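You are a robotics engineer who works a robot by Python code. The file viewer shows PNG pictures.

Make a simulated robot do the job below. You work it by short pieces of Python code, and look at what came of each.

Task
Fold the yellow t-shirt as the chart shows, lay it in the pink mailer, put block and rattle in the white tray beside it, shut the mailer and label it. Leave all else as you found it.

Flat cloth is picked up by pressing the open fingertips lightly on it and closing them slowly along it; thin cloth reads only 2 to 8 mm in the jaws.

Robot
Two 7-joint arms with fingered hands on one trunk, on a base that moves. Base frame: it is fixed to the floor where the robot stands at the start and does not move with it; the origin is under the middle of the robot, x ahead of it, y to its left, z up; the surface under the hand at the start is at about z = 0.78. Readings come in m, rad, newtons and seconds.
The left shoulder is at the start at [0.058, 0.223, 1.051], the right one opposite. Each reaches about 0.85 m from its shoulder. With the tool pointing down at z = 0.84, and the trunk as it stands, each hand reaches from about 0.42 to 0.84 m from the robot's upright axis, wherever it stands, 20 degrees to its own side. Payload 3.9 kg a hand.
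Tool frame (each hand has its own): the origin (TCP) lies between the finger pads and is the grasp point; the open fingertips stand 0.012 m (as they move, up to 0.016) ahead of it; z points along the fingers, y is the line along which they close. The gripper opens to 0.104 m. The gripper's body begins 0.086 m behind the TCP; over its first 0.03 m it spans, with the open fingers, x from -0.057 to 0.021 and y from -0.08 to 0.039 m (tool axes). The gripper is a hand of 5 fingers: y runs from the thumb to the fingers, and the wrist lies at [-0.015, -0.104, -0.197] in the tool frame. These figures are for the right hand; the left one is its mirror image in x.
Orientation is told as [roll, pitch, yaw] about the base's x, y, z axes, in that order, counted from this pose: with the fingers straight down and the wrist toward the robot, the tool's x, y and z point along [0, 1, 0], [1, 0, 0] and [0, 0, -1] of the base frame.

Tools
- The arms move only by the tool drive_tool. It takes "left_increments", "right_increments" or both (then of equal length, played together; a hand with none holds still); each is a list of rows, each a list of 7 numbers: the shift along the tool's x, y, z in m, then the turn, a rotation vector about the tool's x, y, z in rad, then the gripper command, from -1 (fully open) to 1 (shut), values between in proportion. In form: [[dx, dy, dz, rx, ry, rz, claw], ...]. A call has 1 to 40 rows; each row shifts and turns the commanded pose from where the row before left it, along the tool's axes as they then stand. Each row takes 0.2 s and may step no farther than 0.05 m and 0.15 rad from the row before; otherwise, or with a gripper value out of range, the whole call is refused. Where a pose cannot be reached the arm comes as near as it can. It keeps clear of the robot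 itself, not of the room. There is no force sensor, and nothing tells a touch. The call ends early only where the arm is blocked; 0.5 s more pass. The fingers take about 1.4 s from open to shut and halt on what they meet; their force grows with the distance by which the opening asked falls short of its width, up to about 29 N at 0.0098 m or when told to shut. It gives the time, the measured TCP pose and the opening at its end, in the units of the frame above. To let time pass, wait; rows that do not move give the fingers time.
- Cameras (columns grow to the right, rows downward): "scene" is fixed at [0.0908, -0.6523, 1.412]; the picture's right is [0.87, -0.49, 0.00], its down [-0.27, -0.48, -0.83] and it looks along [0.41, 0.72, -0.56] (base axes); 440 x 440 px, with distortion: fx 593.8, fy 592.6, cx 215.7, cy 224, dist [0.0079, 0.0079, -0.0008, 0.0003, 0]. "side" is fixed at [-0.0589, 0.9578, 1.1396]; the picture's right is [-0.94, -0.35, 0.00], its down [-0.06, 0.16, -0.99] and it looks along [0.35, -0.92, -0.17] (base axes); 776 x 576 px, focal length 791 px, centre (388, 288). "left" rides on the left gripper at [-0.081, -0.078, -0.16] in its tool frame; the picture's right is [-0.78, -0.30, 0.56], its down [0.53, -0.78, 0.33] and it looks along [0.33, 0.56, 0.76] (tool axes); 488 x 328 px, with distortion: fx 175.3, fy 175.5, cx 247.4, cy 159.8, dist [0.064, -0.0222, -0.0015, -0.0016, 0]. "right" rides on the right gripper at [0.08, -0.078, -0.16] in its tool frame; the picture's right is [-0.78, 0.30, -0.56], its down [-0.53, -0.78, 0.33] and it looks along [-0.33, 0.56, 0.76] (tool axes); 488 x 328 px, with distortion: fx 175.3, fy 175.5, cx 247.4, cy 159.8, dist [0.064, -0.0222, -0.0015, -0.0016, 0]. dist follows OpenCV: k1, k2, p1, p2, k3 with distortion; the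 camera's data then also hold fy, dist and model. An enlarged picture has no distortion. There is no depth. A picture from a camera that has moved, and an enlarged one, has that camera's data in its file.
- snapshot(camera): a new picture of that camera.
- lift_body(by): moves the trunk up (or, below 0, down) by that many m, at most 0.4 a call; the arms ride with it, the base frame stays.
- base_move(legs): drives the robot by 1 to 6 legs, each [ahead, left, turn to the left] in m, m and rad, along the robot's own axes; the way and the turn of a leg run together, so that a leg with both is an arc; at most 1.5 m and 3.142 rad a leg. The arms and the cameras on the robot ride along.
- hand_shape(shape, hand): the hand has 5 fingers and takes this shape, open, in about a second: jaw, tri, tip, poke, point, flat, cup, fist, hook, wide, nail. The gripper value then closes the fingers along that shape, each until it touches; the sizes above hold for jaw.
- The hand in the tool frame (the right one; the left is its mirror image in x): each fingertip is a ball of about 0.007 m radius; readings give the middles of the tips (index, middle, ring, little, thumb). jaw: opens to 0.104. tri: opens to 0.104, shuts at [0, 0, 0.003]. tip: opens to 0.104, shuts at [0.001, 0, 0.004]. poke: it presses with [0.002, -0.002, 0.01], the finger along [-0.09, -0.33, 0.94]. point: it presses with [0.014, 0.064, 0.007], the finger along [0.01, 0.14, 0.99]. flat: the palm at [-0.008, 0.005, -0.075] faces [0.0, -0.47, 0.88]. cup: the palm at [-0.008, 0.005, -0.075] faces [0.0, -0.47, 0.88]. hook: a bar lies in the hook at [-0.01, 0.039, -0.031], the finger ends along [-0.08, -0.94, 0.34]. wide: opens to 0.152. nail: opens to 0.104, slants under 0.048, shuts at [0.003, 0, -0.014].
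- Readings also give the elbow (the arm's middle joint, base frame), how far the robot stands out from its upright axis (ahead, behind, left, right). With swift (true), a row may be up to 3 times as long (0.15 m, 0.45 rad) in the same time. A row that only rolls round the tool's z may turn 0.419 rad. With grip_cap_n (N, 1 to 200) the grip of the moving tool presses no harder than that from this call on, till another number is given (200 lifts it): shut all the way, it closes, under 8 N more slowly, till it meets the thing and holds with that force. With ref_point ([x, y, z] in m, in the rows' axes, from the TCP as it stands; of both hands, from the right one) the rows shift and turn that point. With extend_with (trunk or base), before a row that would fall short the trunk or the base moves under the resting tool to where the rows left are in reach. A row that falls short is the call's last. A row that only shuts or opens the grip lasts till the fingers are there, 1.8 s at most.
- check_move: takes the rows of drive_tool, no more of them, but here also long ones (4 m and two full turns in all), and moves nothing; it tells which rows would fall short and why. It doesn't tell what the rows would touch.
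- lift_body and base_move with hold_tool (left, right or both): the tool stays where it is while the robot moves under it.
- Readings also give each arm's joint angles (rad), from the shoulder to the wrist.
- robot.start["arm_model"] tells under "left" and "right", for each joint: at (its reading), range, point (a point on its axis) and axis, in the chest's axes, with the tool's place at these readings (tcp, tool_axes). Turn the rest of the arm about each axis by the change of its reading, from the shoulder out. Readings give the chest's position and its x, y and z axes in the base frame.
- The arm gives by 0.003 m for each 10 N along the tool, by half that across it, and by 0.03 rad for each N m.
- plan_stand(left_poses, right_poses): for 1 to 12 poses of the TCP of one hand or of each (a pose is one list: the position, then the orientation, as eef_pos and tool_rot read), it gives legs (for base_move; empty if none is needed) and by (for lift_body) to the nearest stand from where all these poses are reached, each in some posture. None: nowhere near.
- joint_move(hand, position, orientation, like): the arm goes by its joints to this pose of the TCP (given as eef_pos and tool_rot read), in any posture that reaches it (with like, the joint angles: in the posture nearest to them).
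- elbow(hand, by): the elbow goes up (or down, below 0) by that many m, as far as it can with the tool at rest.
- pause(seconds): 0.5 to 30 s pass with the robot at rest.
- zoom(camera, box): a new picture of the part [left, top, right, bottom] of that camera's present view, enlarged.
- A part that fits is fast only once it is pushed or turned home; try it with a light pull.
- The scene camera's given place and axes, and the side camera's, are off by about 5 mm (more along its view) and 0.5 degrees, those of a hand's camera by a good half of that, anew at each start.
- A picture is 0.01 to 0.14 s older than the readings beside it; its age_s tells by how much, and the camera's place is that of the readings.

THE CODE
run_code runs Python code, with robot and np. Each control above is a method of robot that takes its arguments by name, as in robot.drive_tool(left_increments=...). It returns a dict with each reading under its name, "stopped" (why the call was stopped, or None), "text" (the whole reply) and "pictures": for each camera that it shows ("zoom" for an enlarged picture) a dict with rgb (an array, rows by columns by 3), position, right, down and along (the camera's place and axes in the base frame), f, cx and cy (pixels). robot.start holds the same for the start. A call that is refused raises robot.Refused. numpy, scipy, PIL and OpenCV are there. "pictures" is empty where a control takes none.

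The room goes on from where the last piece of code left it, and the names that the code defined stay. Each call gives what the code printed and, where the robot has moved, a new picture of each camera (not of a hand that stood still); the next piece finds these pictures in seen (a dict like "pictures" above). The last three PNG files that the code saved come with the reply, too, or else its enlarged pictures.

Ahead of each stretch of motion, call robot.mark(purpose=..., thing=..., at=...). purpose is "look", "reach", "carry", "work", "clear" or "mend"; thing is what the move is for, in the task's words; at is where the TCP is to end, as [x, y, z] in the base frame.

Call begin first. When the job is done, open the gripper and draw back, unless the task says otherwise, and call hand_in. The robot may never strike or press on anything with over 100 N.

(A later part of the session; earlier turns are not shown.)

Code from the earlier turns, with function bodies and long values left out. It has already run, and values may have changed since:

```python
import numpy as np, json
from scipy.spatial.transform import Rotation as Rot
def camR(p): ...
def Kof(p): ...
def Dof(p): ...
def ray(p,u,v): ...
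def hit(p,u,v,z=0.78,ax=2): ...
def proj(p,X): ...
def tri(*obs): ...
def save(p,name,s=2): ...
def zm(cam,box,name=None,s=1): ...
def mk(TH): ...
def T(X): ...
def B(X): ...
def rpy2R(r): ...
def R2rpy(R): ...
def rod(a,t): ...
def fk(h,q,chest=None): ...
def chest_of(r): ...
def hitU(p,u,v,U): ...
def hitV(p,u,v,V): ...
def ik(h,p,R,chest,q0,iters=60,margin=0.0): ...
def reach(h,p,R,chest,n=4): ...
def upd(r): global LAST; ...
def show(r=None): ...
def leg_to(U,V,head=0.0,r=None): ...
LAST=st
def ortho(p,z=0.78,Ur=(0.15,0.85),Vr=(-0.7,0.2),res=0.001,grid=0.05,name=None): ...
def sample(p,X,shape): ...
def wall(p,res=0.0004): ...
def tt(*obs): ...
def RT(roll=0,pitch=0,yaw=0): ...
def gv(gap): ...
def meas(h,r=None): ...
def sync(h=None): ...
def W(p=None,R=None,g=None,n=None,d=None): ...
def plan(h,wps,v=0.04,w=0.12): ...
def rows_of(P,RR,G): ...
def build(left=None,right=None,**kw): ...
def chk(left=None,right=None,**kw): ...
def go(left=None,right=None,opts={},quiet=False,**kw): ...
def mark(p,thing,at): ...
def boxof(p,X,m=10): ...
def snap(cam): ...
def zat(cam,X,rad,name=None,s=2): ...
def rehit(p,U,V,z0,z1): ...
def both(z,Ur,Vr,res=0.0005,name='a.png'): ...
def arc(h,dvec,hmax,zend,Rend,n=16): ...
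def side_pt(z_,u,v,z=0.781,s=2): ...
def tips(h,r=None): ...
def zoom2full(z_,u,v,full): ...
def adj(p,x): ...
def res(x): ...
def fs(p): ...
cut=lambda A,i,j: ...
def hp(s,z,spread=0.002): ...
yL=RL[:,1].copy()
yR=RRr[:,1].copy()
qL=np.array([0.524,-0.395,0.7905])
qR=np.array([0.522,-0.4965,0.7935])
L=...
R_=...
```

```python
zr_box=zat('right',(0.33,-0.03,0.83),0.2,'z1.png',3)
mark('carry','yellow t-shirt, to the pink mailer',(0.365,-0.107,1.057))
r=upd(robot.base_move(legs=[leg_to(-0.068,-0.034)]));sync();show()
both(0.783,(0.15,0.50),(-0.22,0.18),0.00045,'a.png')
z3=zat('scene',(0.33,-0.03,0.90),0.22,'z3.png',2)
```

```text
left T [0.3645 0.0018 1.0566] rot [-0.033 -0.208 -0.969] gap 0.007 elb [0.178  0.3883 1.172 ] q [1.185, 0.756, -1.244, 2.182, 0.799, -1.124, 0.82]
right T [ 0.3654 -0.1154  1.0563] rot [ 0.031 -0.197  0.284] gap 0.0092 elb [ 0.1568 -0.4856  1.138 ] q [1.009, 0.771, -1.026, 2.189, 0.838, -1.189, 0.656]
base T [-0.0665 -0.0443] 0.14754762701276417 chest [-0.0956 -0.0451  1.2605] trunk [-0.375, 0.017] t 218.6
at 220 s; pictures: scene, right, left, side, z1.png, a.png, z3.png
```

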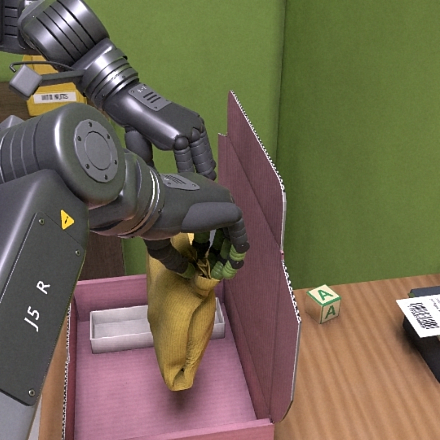

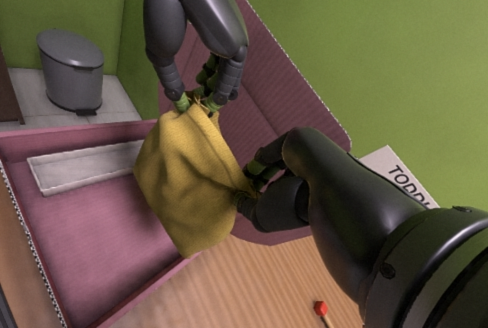

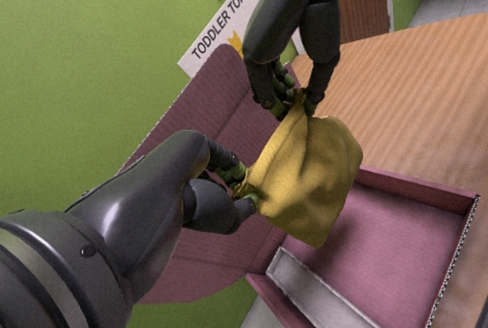

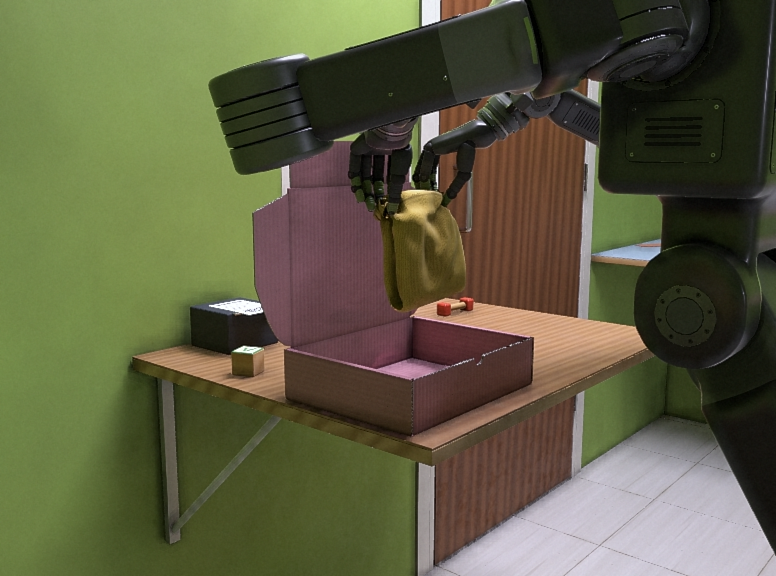

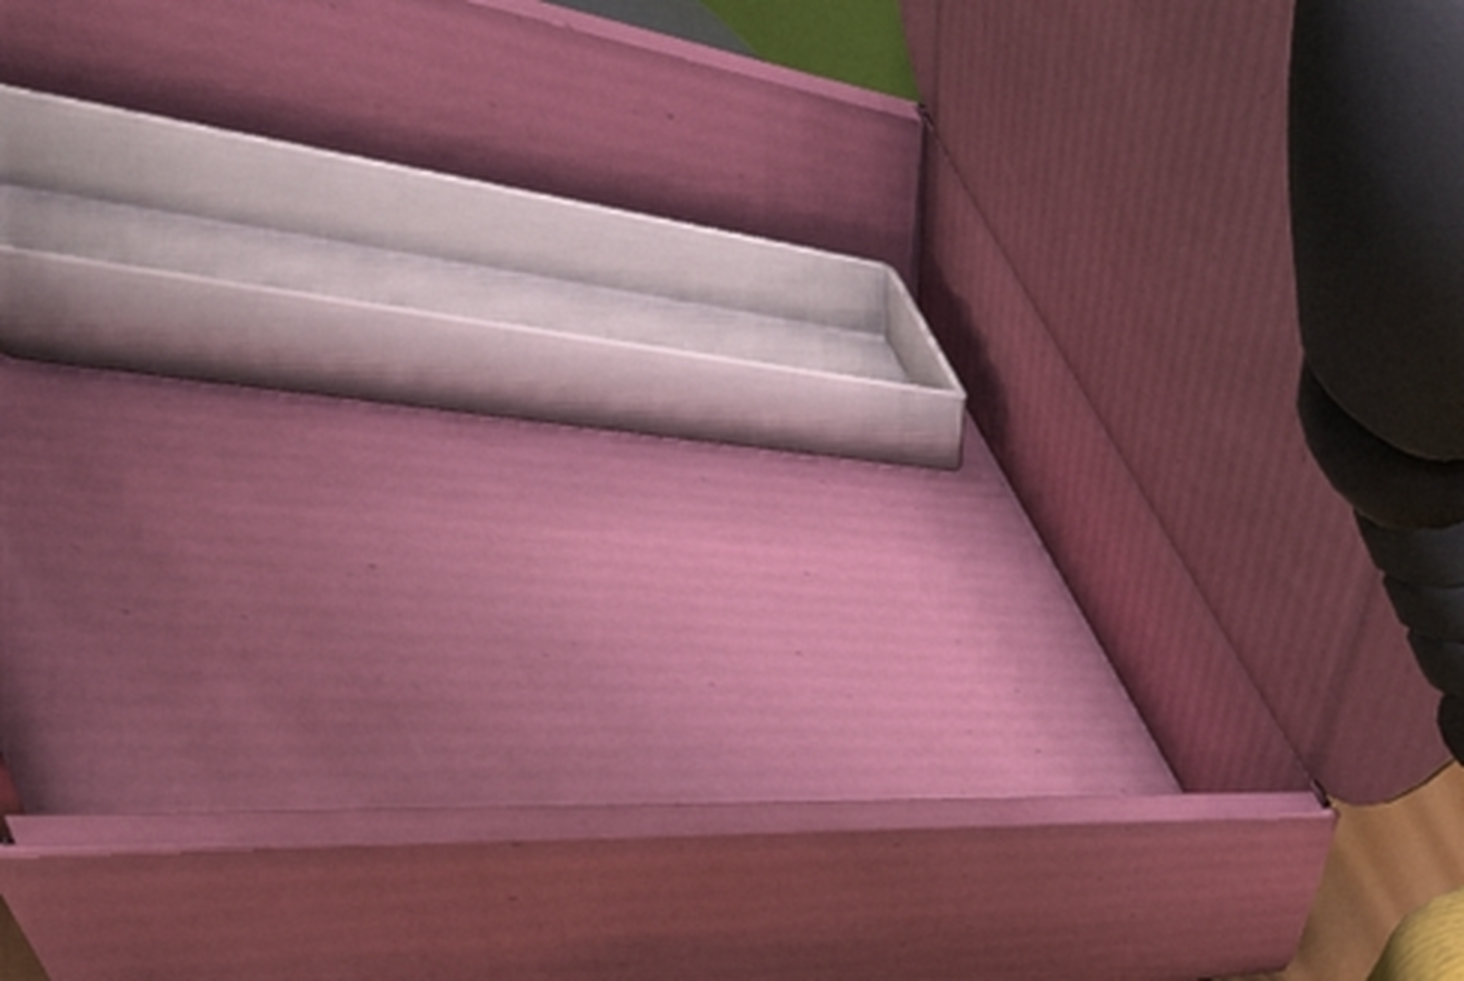

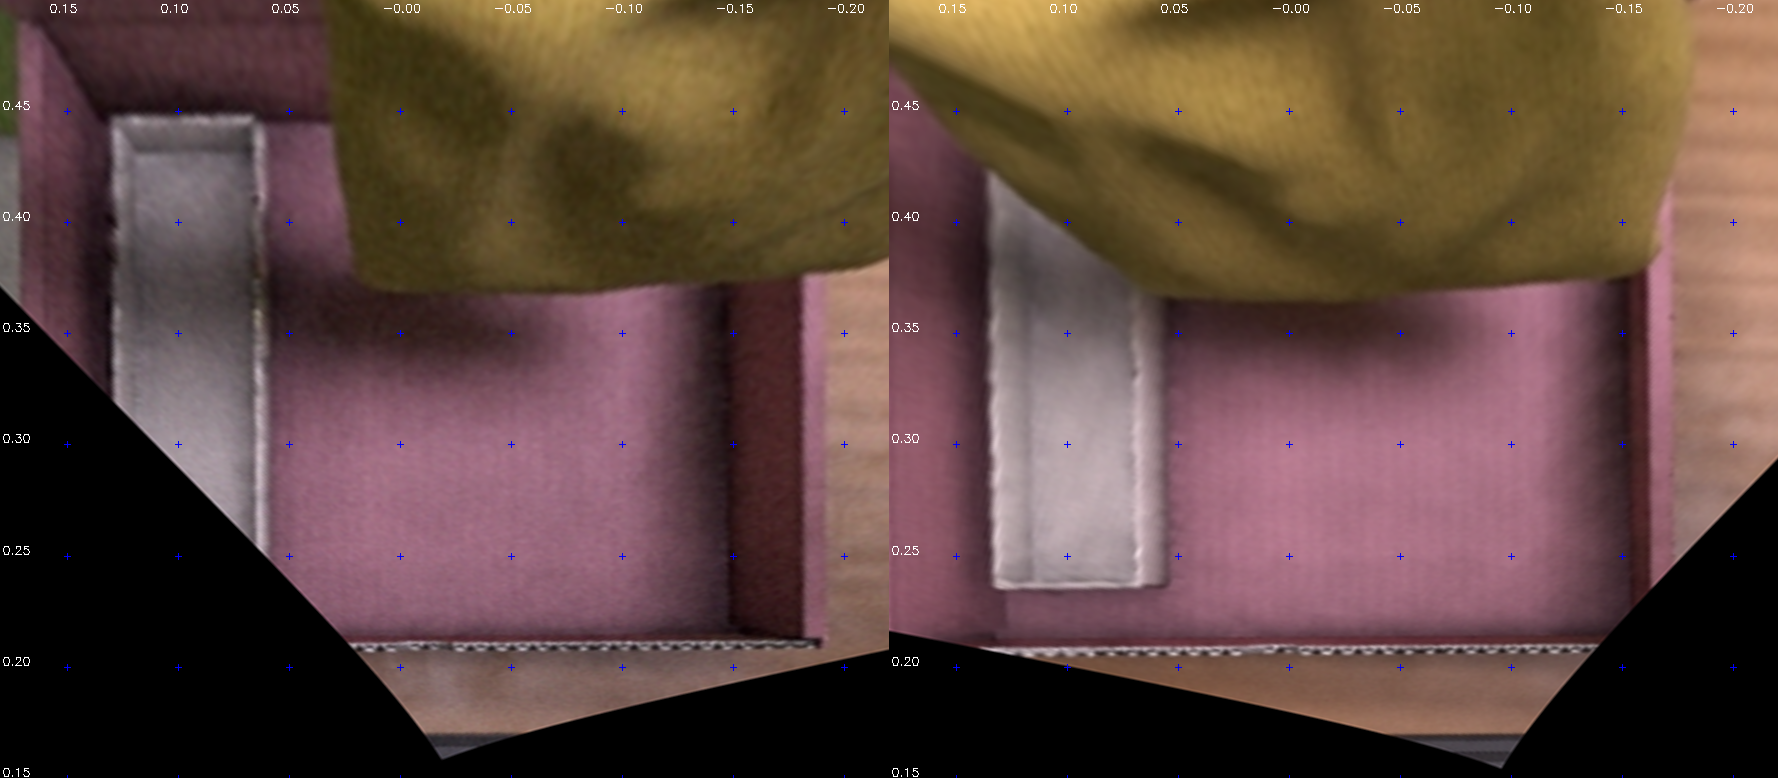

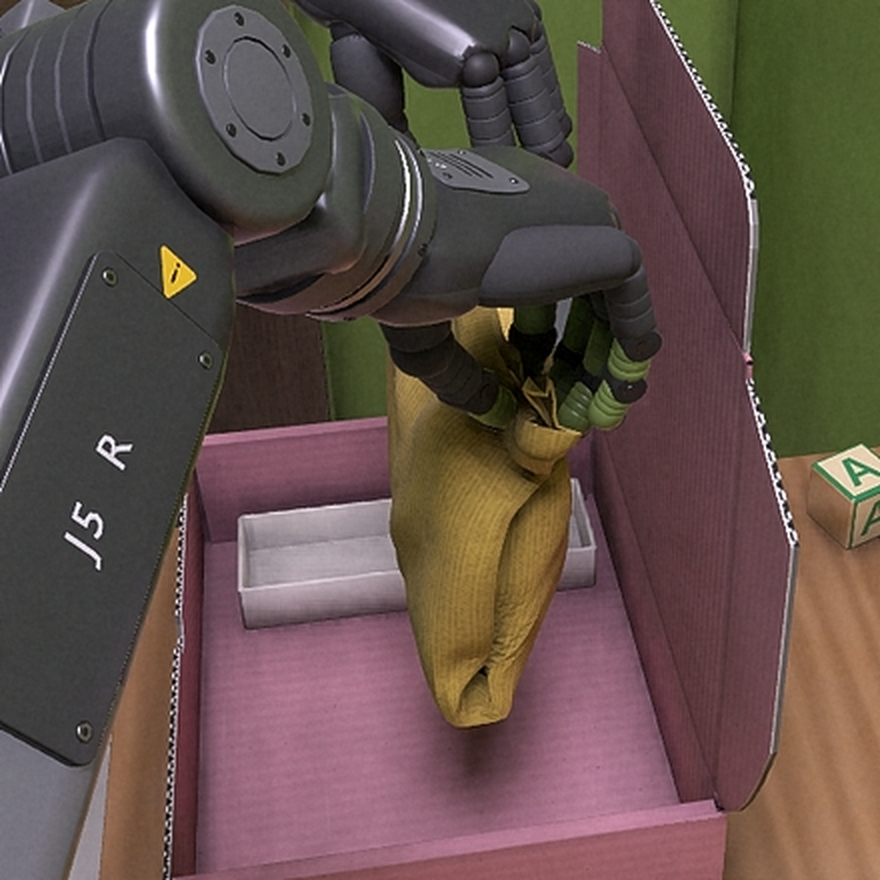

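```python
pl_=snap('left');pr_=snap('right');ps_=snap('side');pc_=snap('scene')
print(T(pl_['position']),T(pr_['position']))
print('BL',tt((pl_,320,247),(pr_,134,170)),'BR',tt((pl_,363,155),(pr_,188,258)))
print('BL side',tt((pl_,320,247),(fs(ps_),404,310)),'BR side',tt((pr_,188,258),(fs(ps_),467,287)),tt((pr_,188,258),(pc_,178,390)))
for z in (0.90,0.91,0.92):
    print(z,T(hit(pl_,320,247,z)),T(hit(pr_,188,258,z)))
both(0.91,(0.25,0.50),(-0.20,0.10),0.0004,'a.png')
```

```text
[0.23   0.0036 1.198 ] [ 0.2333 -0.1195  1.2021]
BL (array([0.3317, 0.0106, 0.8997]), [0.0007, 0.0007]) BR (array([ 0.339 , -0.1515,  0.9044]), [0.0023, 0.0023])
BL side (array([0.3286, 0.0109, 0.9097]), [0.0011, 0.0011]) BR side (array([ 0.3334, -0.1505,  0.9221]), [0.0018, 0.0018]) (array([ 0.3398, -0.1513,  0.9074]), [0.0005, 0.0005])
0.9 [0.3309 0.0105 0.9   ] [ 0.343 -0.152  0.9  ]
0.91 [0.3275 0.0103 0.91  ] [ 0.3394 -0.1509  0.91  ]
0.92 [0.3241 0.0101 0.92  ] [ 0.3358 -0.1499  0.92  ]
at 221 s; pictures: a.png
```

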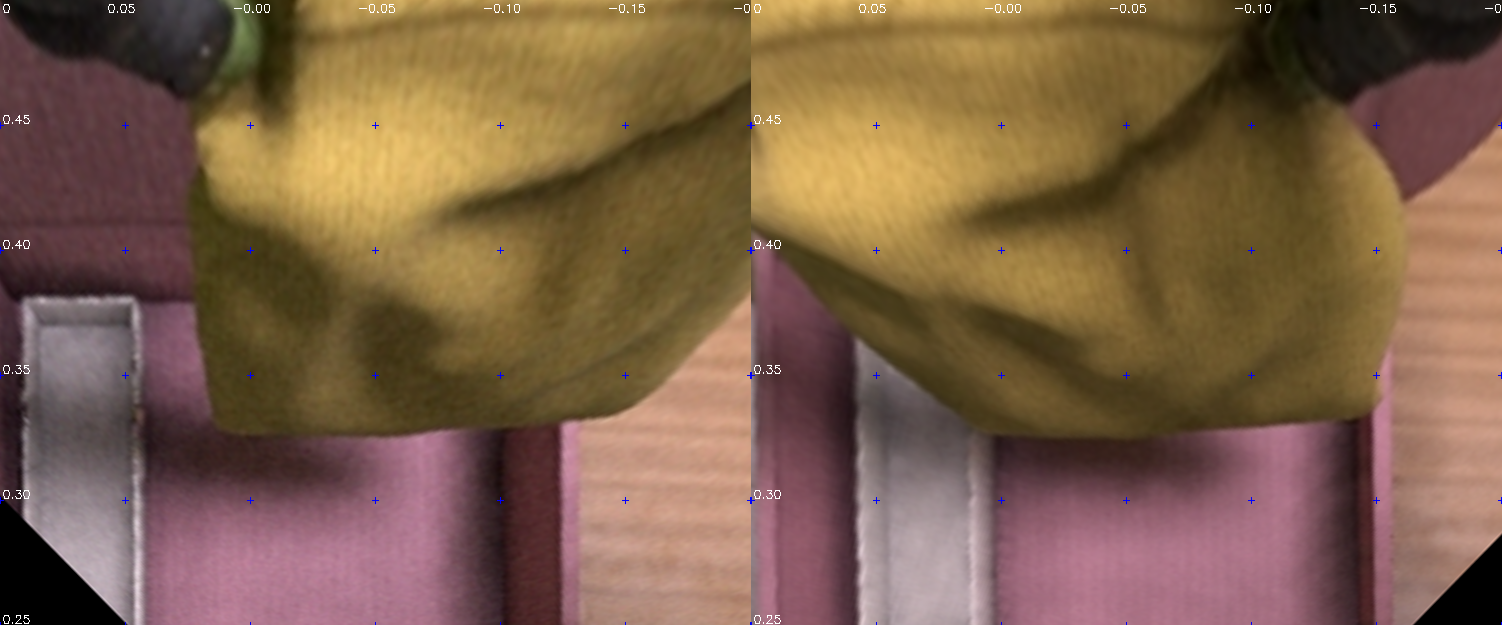

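```python
def two(U,Vc,z,pitch,yaw,roll=2,n=None,sep=0.0586,g=None):
    return W((U,Vc+sep,z-0.001),RT(-roll,pitch,-yaw),g,n),W((U,Vc-sep,z+0.001),RT(roll,pitch,yaw),g,n)
seq=[two(0.395,-0.033,1.02,-26,31,n=5),two(0.403,-0.032,0.945,-30,29,n=6),two(0.372,-0.034,0.922,-24,31,n=4),two(0.315,-0.037,0.89,-12,34,n=5),two(0.275,-0.040,0.845,-2,36,n=5),two(0.266,-0.040,0.82,3,36,n=3)]
L=[s[0] for s in seq];R_=[s[1] for s in seq]
pl=chk(L,R_)
zl=zat('right',(0.445,-0.15,1.08),0.1,'z1.png',2); zs=zat('scene',(0.445,-0.15,1.08),0.1,'z2.png',2)
```

```text
left_increments 28 max 0.0145 0.052
right_increments 28 max 0.0146 0.054
every row is in reach
left fingertips at the last pose, as now bent (base frame): [[0.258, -0.086, 0.814], [0.272, -0.077, 0.814], [0.283, -0.063, 0.817], [0.297, -0.056, 0.829], [0.252, -0.069, 0.818]]
right fingertips at the last pose, as now bent (base frame): [[0.227, -0.174, 0.816], [0.232, -0.191, 0.816], [0.231, -0.209, 0.82], [0.237, -0.223, 0.831], [0.211, -0.184, 0.82]]
at 221 s; pictures: scene, side, z1.png, z2.png
```

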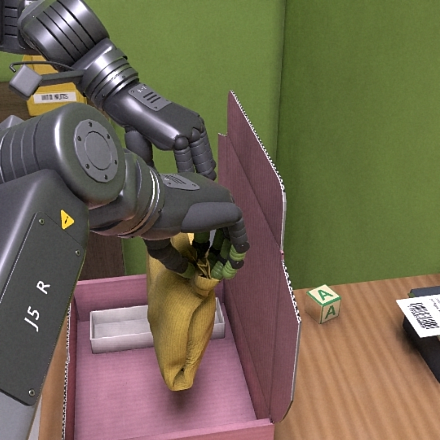

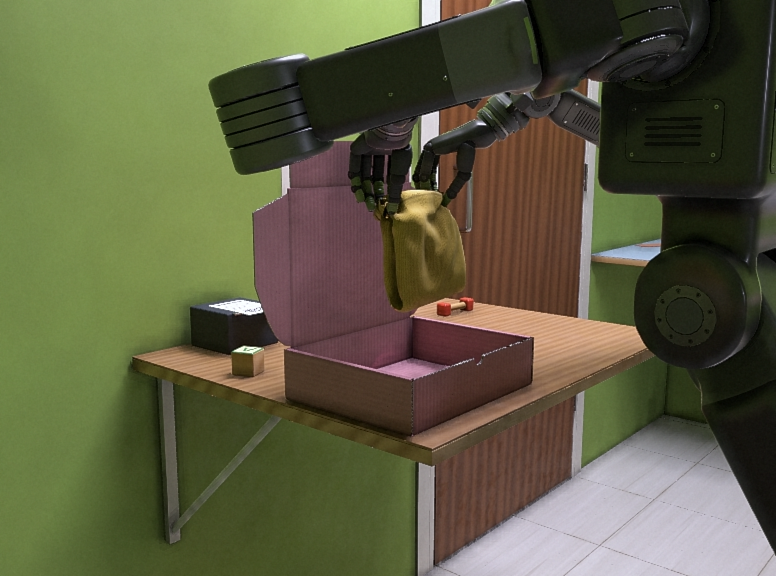

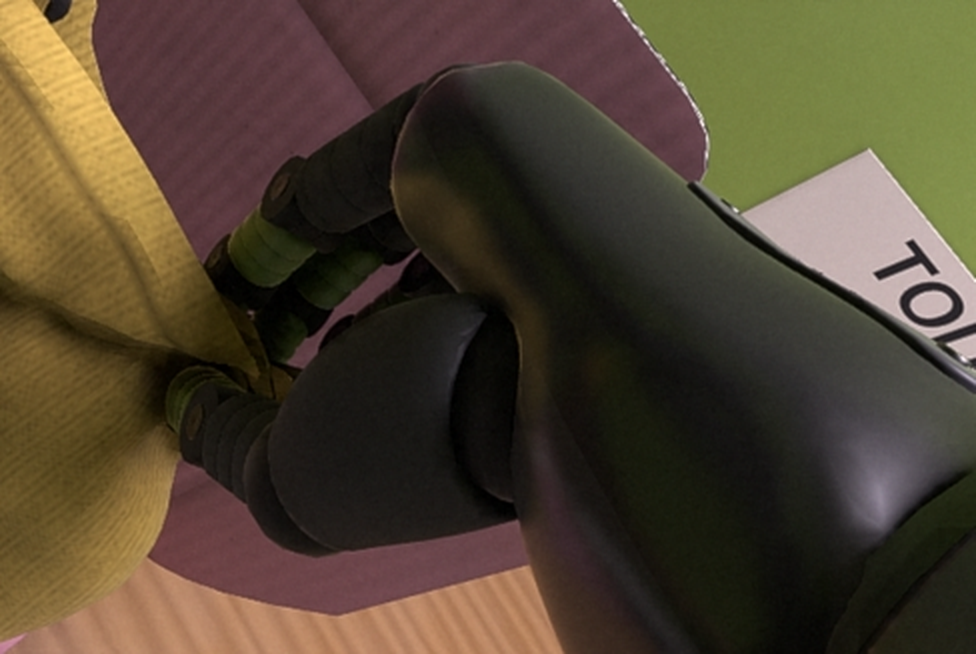

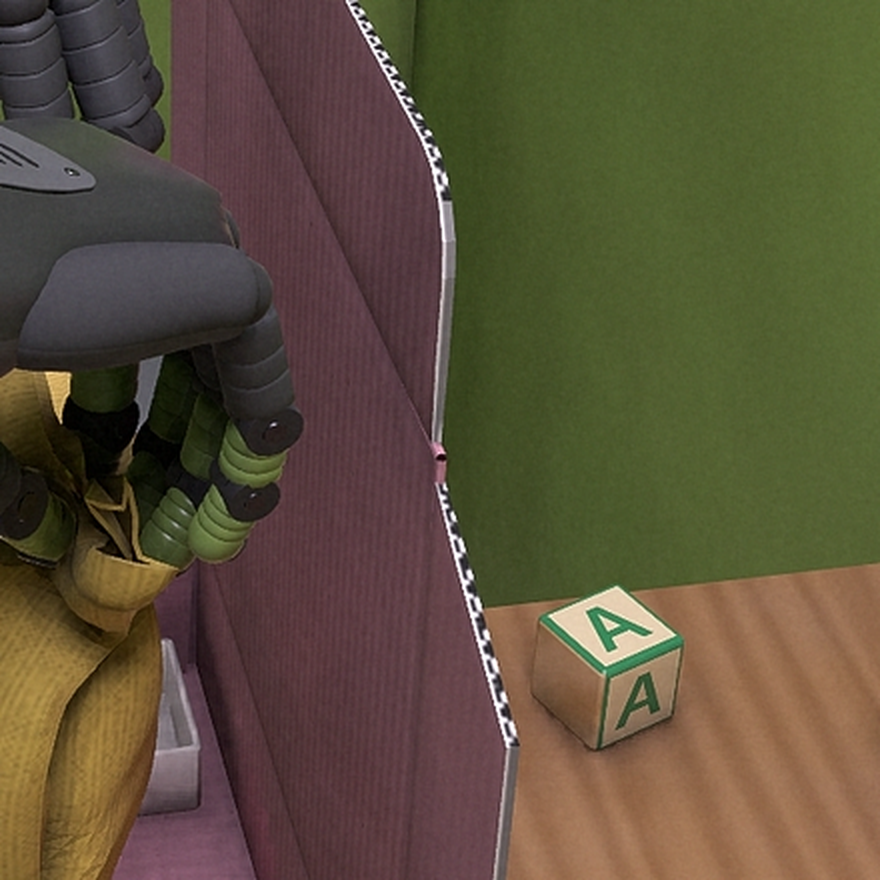

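```python
mark('carry','yellow t-shirt, into the pink mailer',(0.266,-0.099,0.821))
r=go(L[:4],R_[:4])
both(0.80,(0.15,0.50),(-0.22,0.18),0.00045,'a.png')
z3=zat('scene',(0.33,-0.03,0.83),0.16,'z3.png',2)
z4=zat('side',(0.33,-0.03,0.86),0.14,'z4.png',2)
```

```text
left at [0.3155 0.0202 0.8883] err [ 0.0005 -0.0014 -0.0007] rot err [ 0.0002  0.004  -0.0024] gap 0.0056 elb [0.1062 0.4017 1.085 ]
right at [ 0.315  -0.0963  0.8913] err [ 0.     -0.0007  0.0003] rot err [-0.0007 -0.0023  0.0018] gap 0.0078 elb [ 0.0897 -0.4736  1.05  ]
at 226 s; pictures: scene, right, left, side, a.png, z3.png, z4.png
```

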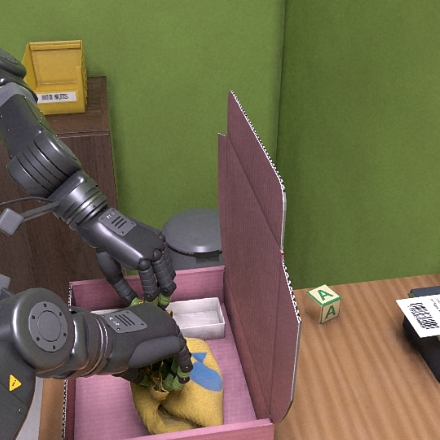

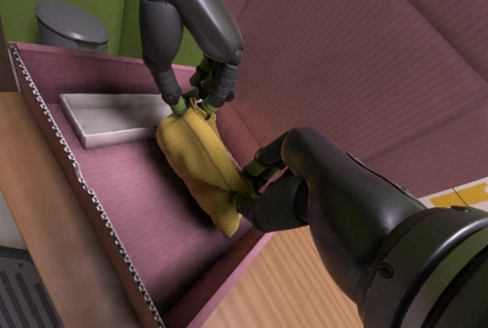

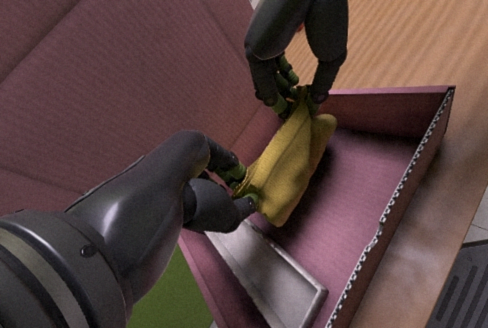

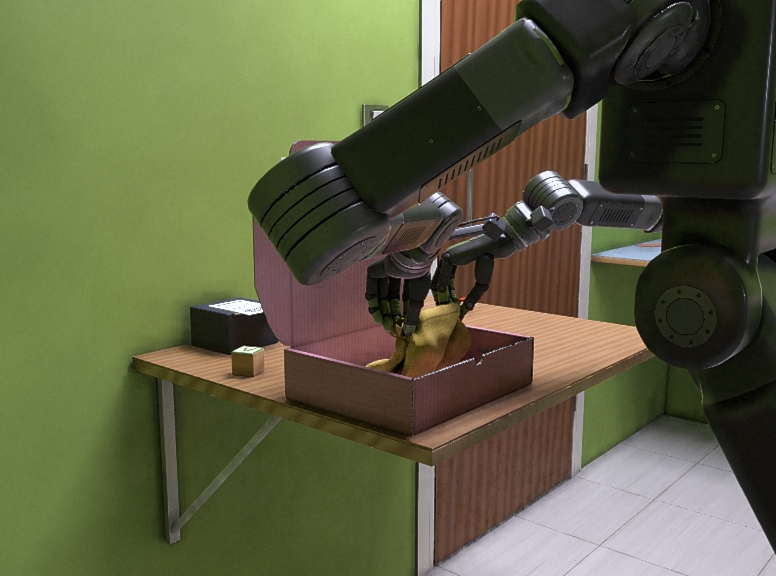

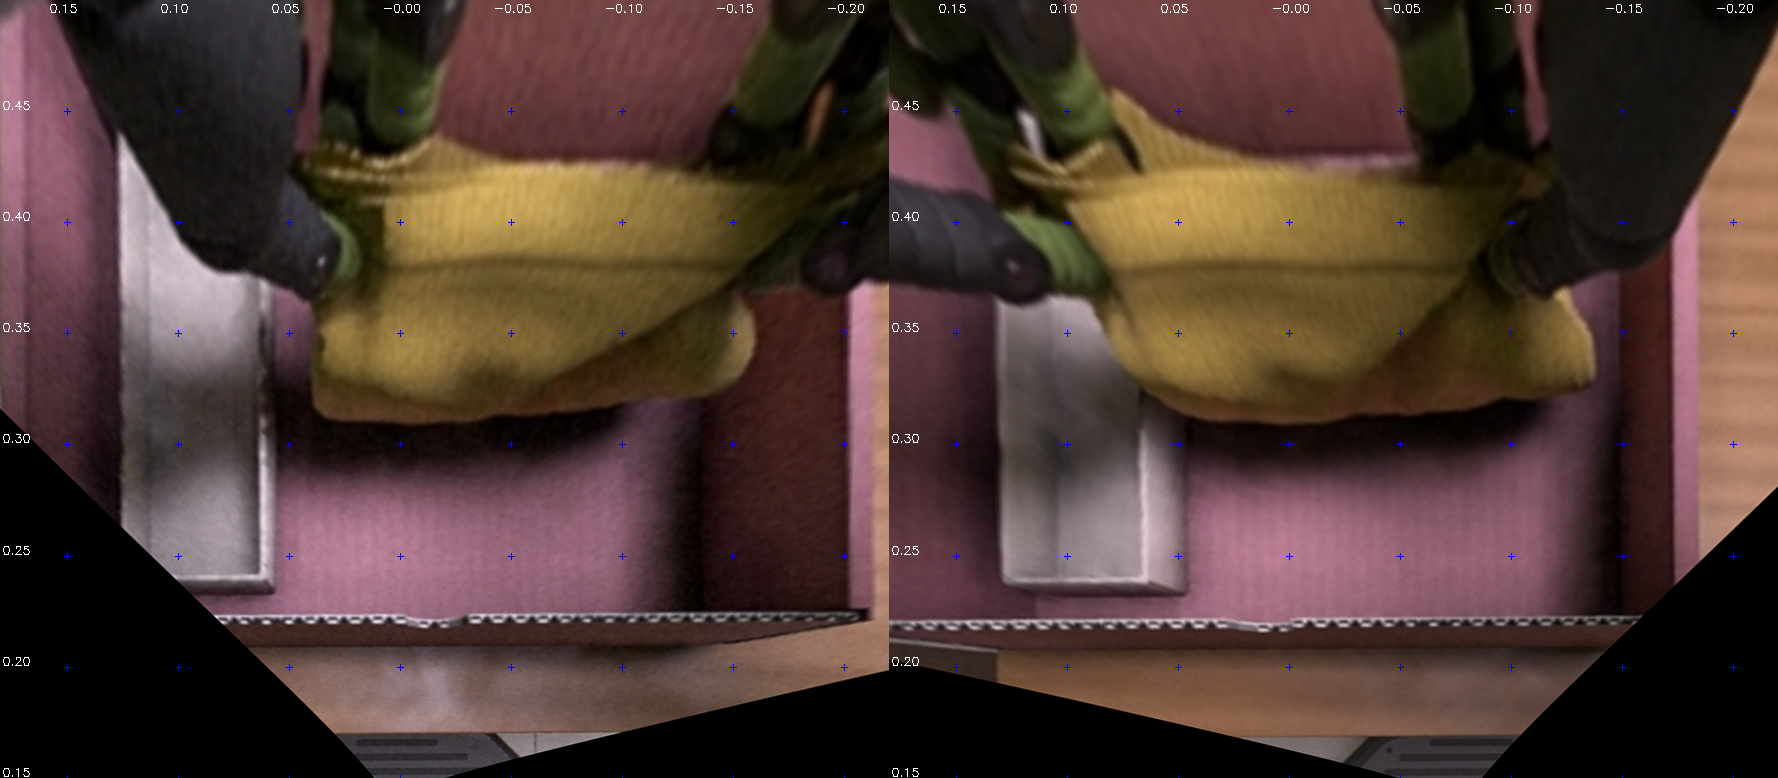

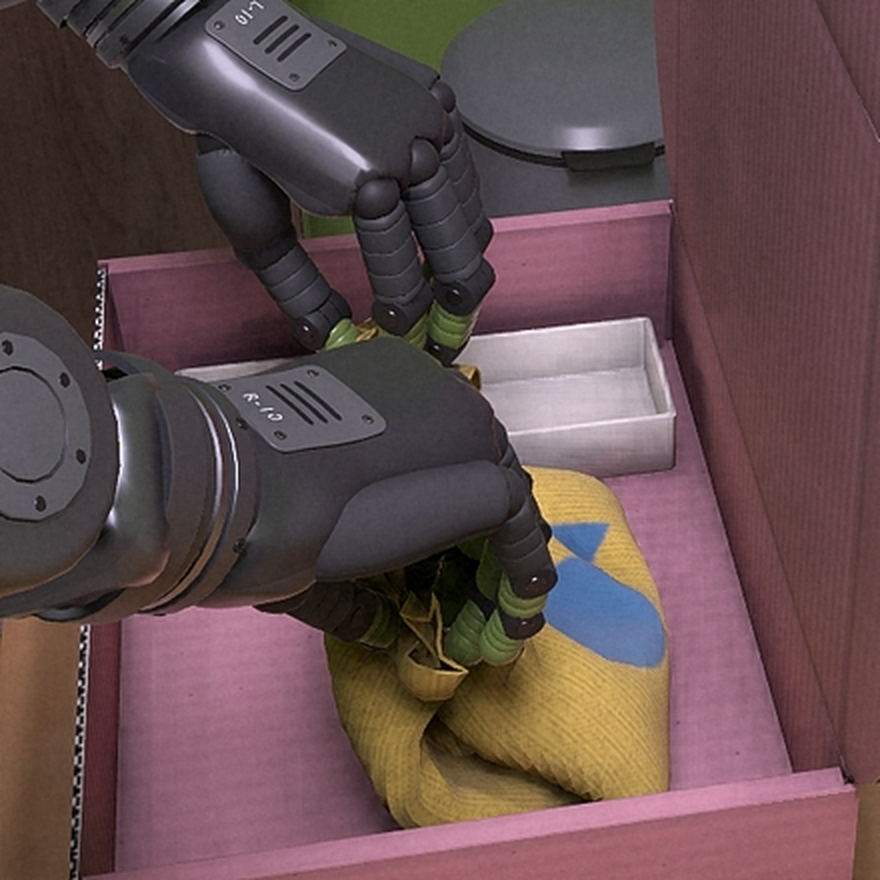

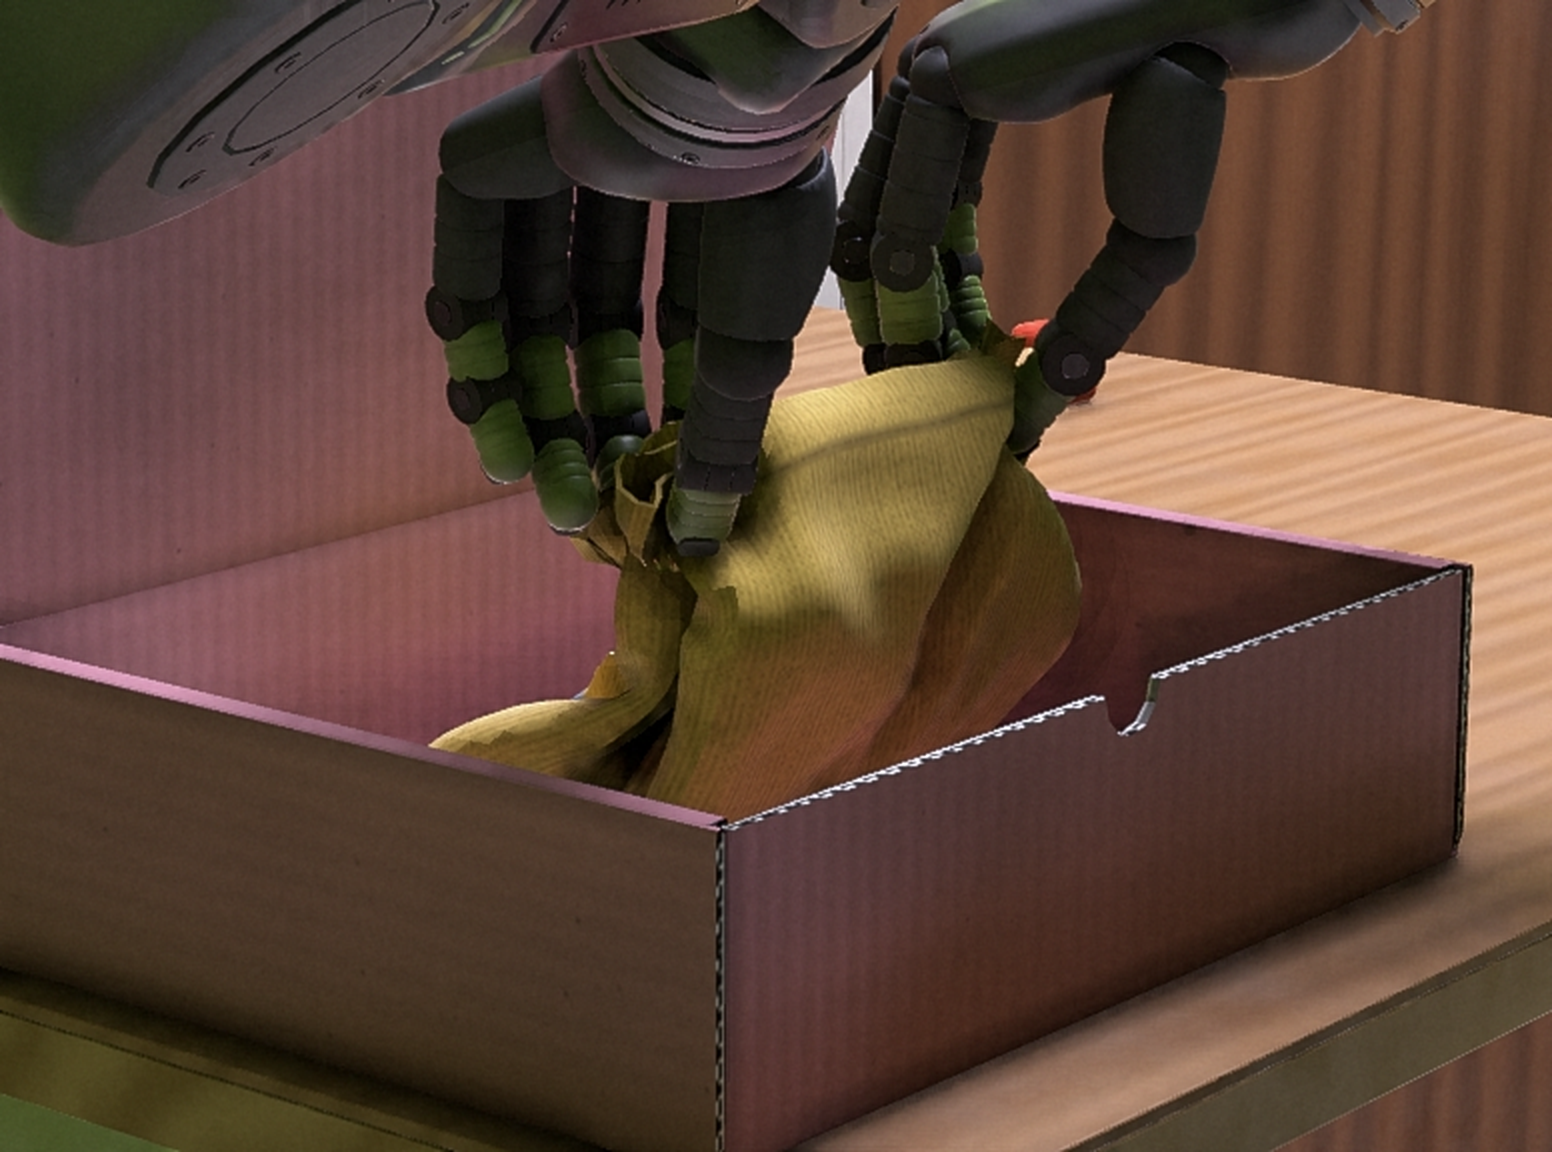

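```python
seq=[two(0.262,-0.040,0.872,2,36,n=5),two(0.262,-0.040,0.845,8,37,4,n=3),two(0.272,-0.040,0.823,10,38,4,n=4)]
L=[s[0] for s in seq];R_=[s[1] for s in seq]
r=go(L,R_)
both(0.80,(0.15,0.50),(-0.22,0.18),0.00045,'a.png')
z3=zat('scene',(0.33,-0.03,0.83),0.16,'z3.png',2)
z4=zat('side',(0.30,-0.03,0.84),0.12,'z4.png',2)
```

```text
left at [0.2729 0.0178 0.8217] err [ 0.0009 -0.0008 -0.0003] rot err [ 0.0028 -0.0041 -0.003 ] gap 0.0041 elb [0.139  0.3668 1.078 ]
right at [ 0.2722 -0.0989  0.8241] err [ 0.0002 -0.0003  0.0001] rot err [ 0.0026 -0.0062  0.0037] gap 0.0078 elb [ 0.1175 -0.4445  1.046 ]
at 229 s; pictures: scene, right, left, side, a.png, z3.png, z4.png
```

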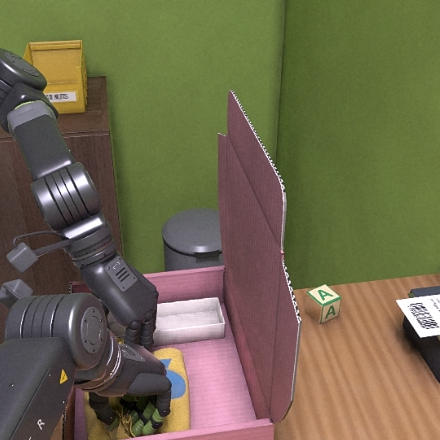

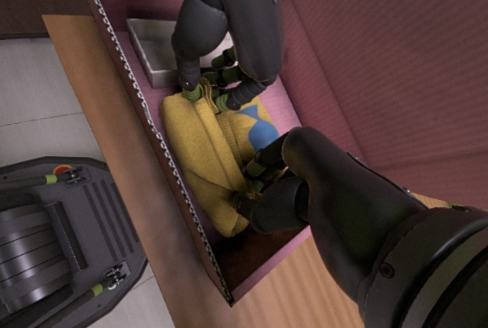

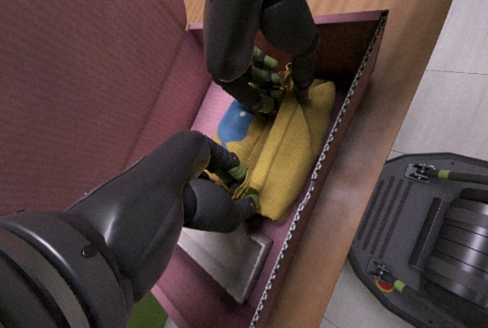

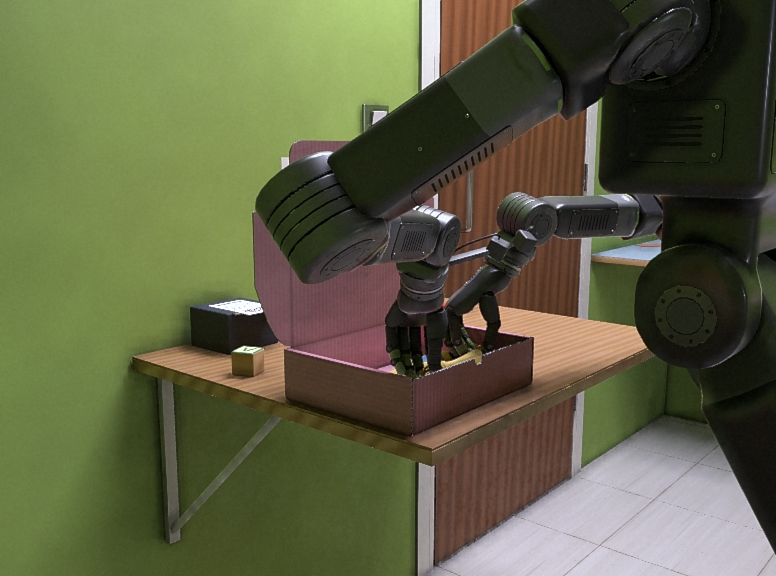

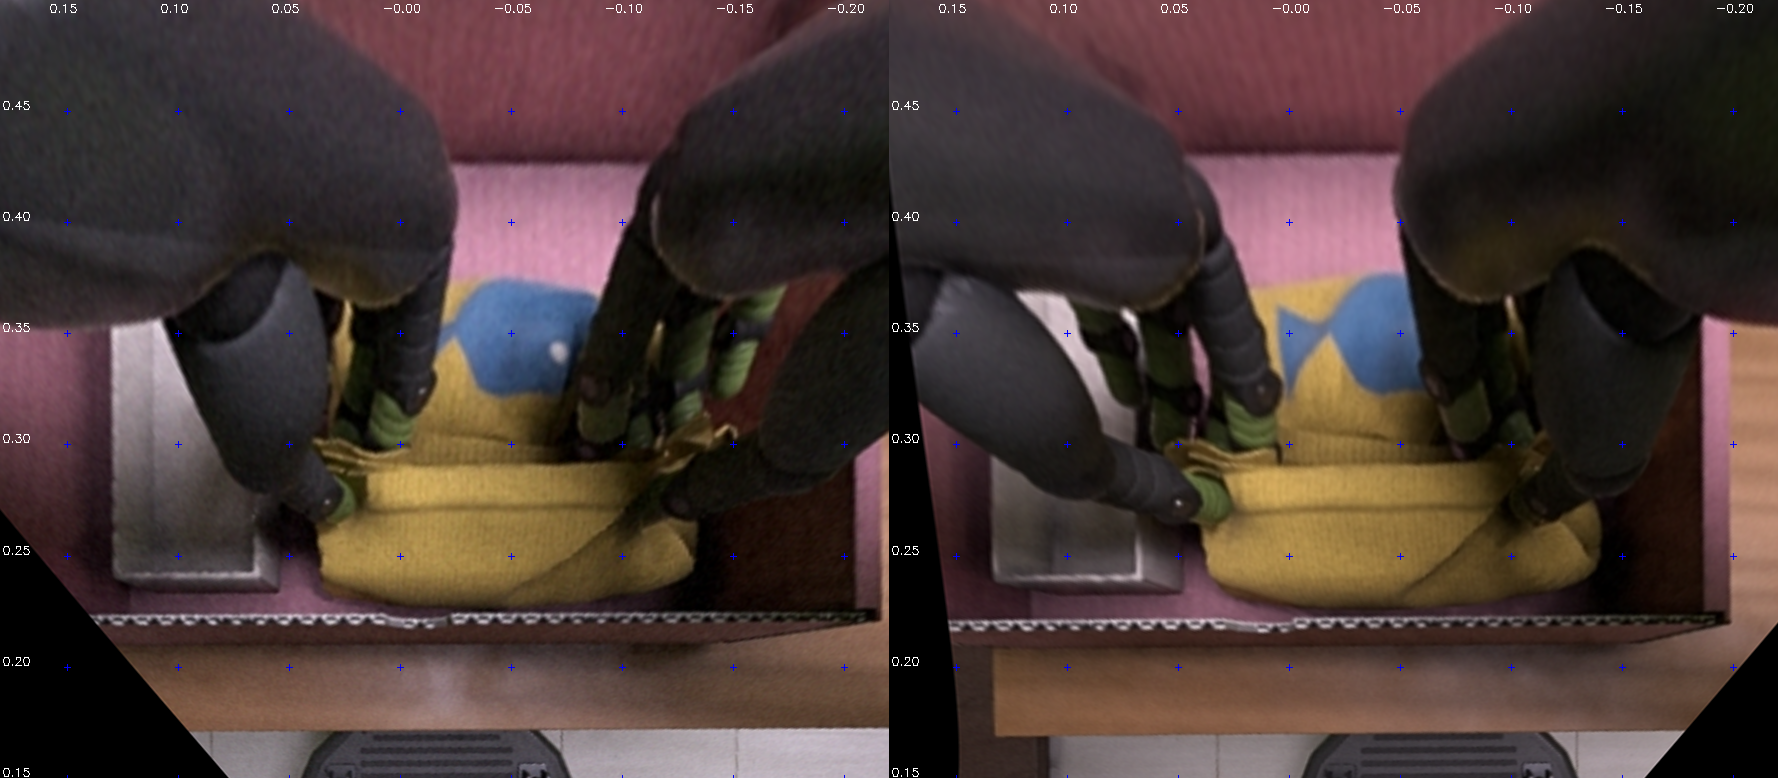

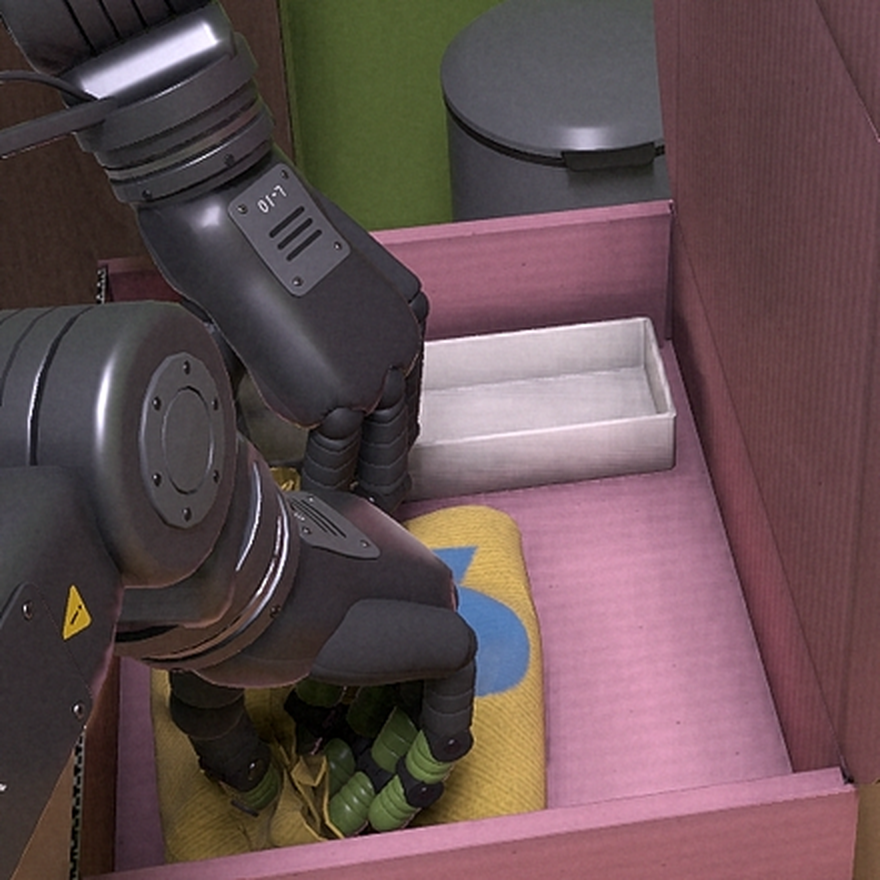

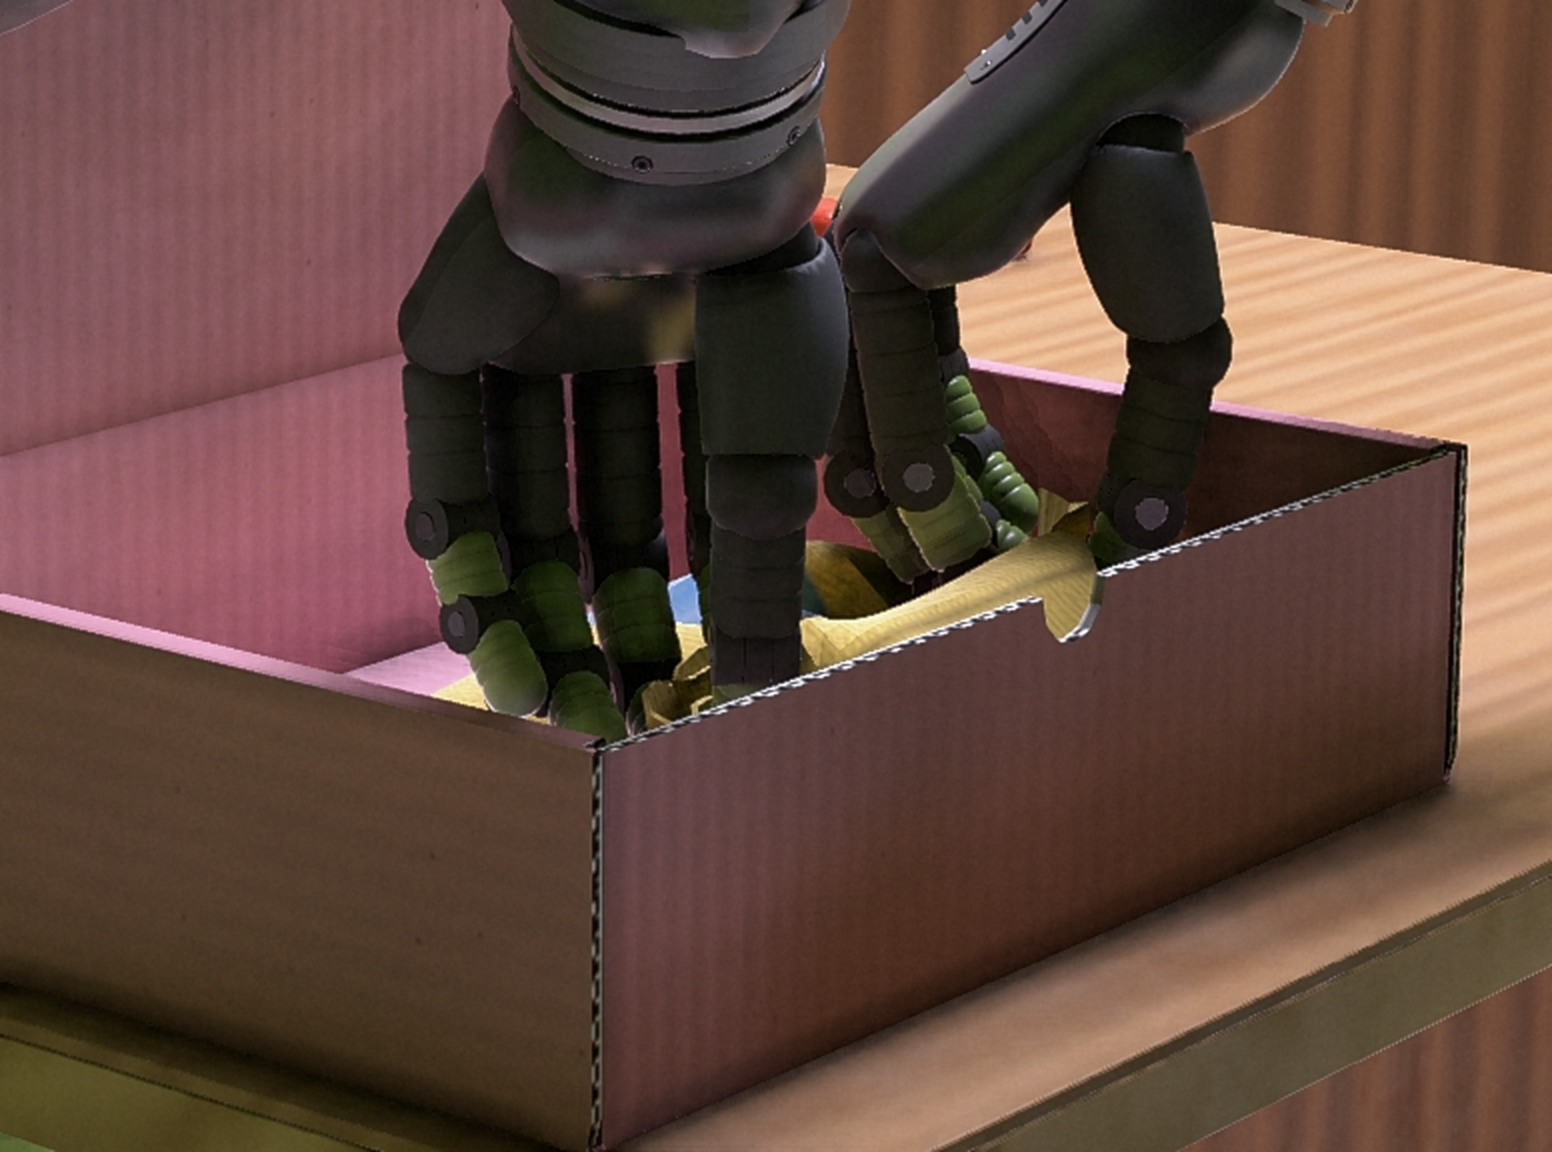

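```python
def RY(th): return Rot.from_euler('y',-np.radians(th)).as_matrix()
print((RY(50)@RT(0,0,0))[:,2])
def two2(U,Vc,z,th,yaw=34,roll=2,n=None,sep=0.0586,g=None):
    return W((U,Vc+sep,z-0.001),RY(th)@RT(-roll,0,-yaw),g,n),W((U,Vc-sep,z+0.001),RY(th)@RT(roll,0,yaw),g,n)
seq=[two2(0.30,-0.038,0.88,5,36,n=4),two2(0.365,-0.034,0.95,35,n=6),two2(0.375,-0.033,0.955,55,n=4),two2(0.33,-0.036,0.90,58,n=5),two2(0.30,-0.038,0.875,58,n=4)]
L=[s[0] for s in seq];R_=[s[1] for s in seq]
pl=chk(L,R_)
print(LAST.keys())
print([ (k,LAST[k]) for k in LAST if 'out' in k or 'stand' in k])
```

```text
[ 0.766   0.     -0.6428]
left_increments 23 max 0.0196 0.087
right_increments 23 max 0.0196 0.087
every row is in reach
left fingertips at the last pose, as now bent (base frame): [[0.291, -0.095, 0.876], [0.301, -0.084, 0.883], [0.307, -0.067, 0.889], [0.306, -0.056, 0.904], [0.289, -0.08, 0.867]]
right fingertips at the last pose, as now bent (base frame): [[0.259, -0.186, 0.879], [0.259, -0.2, 0.887], [0.253, -0.216, 0.892], [0.246, -0.225, 0.908], [0.246, -0.196, 0.869]]
dict_keys(['stopped', 'text', 'time_s', 'left_eef_pos', 'left_tool_rot', 'left_finger_gap', 'left_shape', 'left_fingertips', 'left_joint angles', 'left_elbow', 'right_eef_pos', 'right_tool_rot', 'right_finger_gap', 'right_shape', 'right_fingertips', 'right_joint angles', 'right_elbow', "left joints allow a turn about the tool's z of", "right joints allow a turn about the tool's z of", 'trunk travel left (down, up)', 'robot x, y, heading', 'stands out', 'chest position', 'chest axes', 'pictures'])
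[("left joints allow a turn about the tool's z of", [3.491, -1.571]), ("right joints allow a turn about the tool's z of", [1.222, -3.491]), ('stands out', [0.41, 0.32, 0.48, 0.47])]
at 229 s; pictures: scene, side
```

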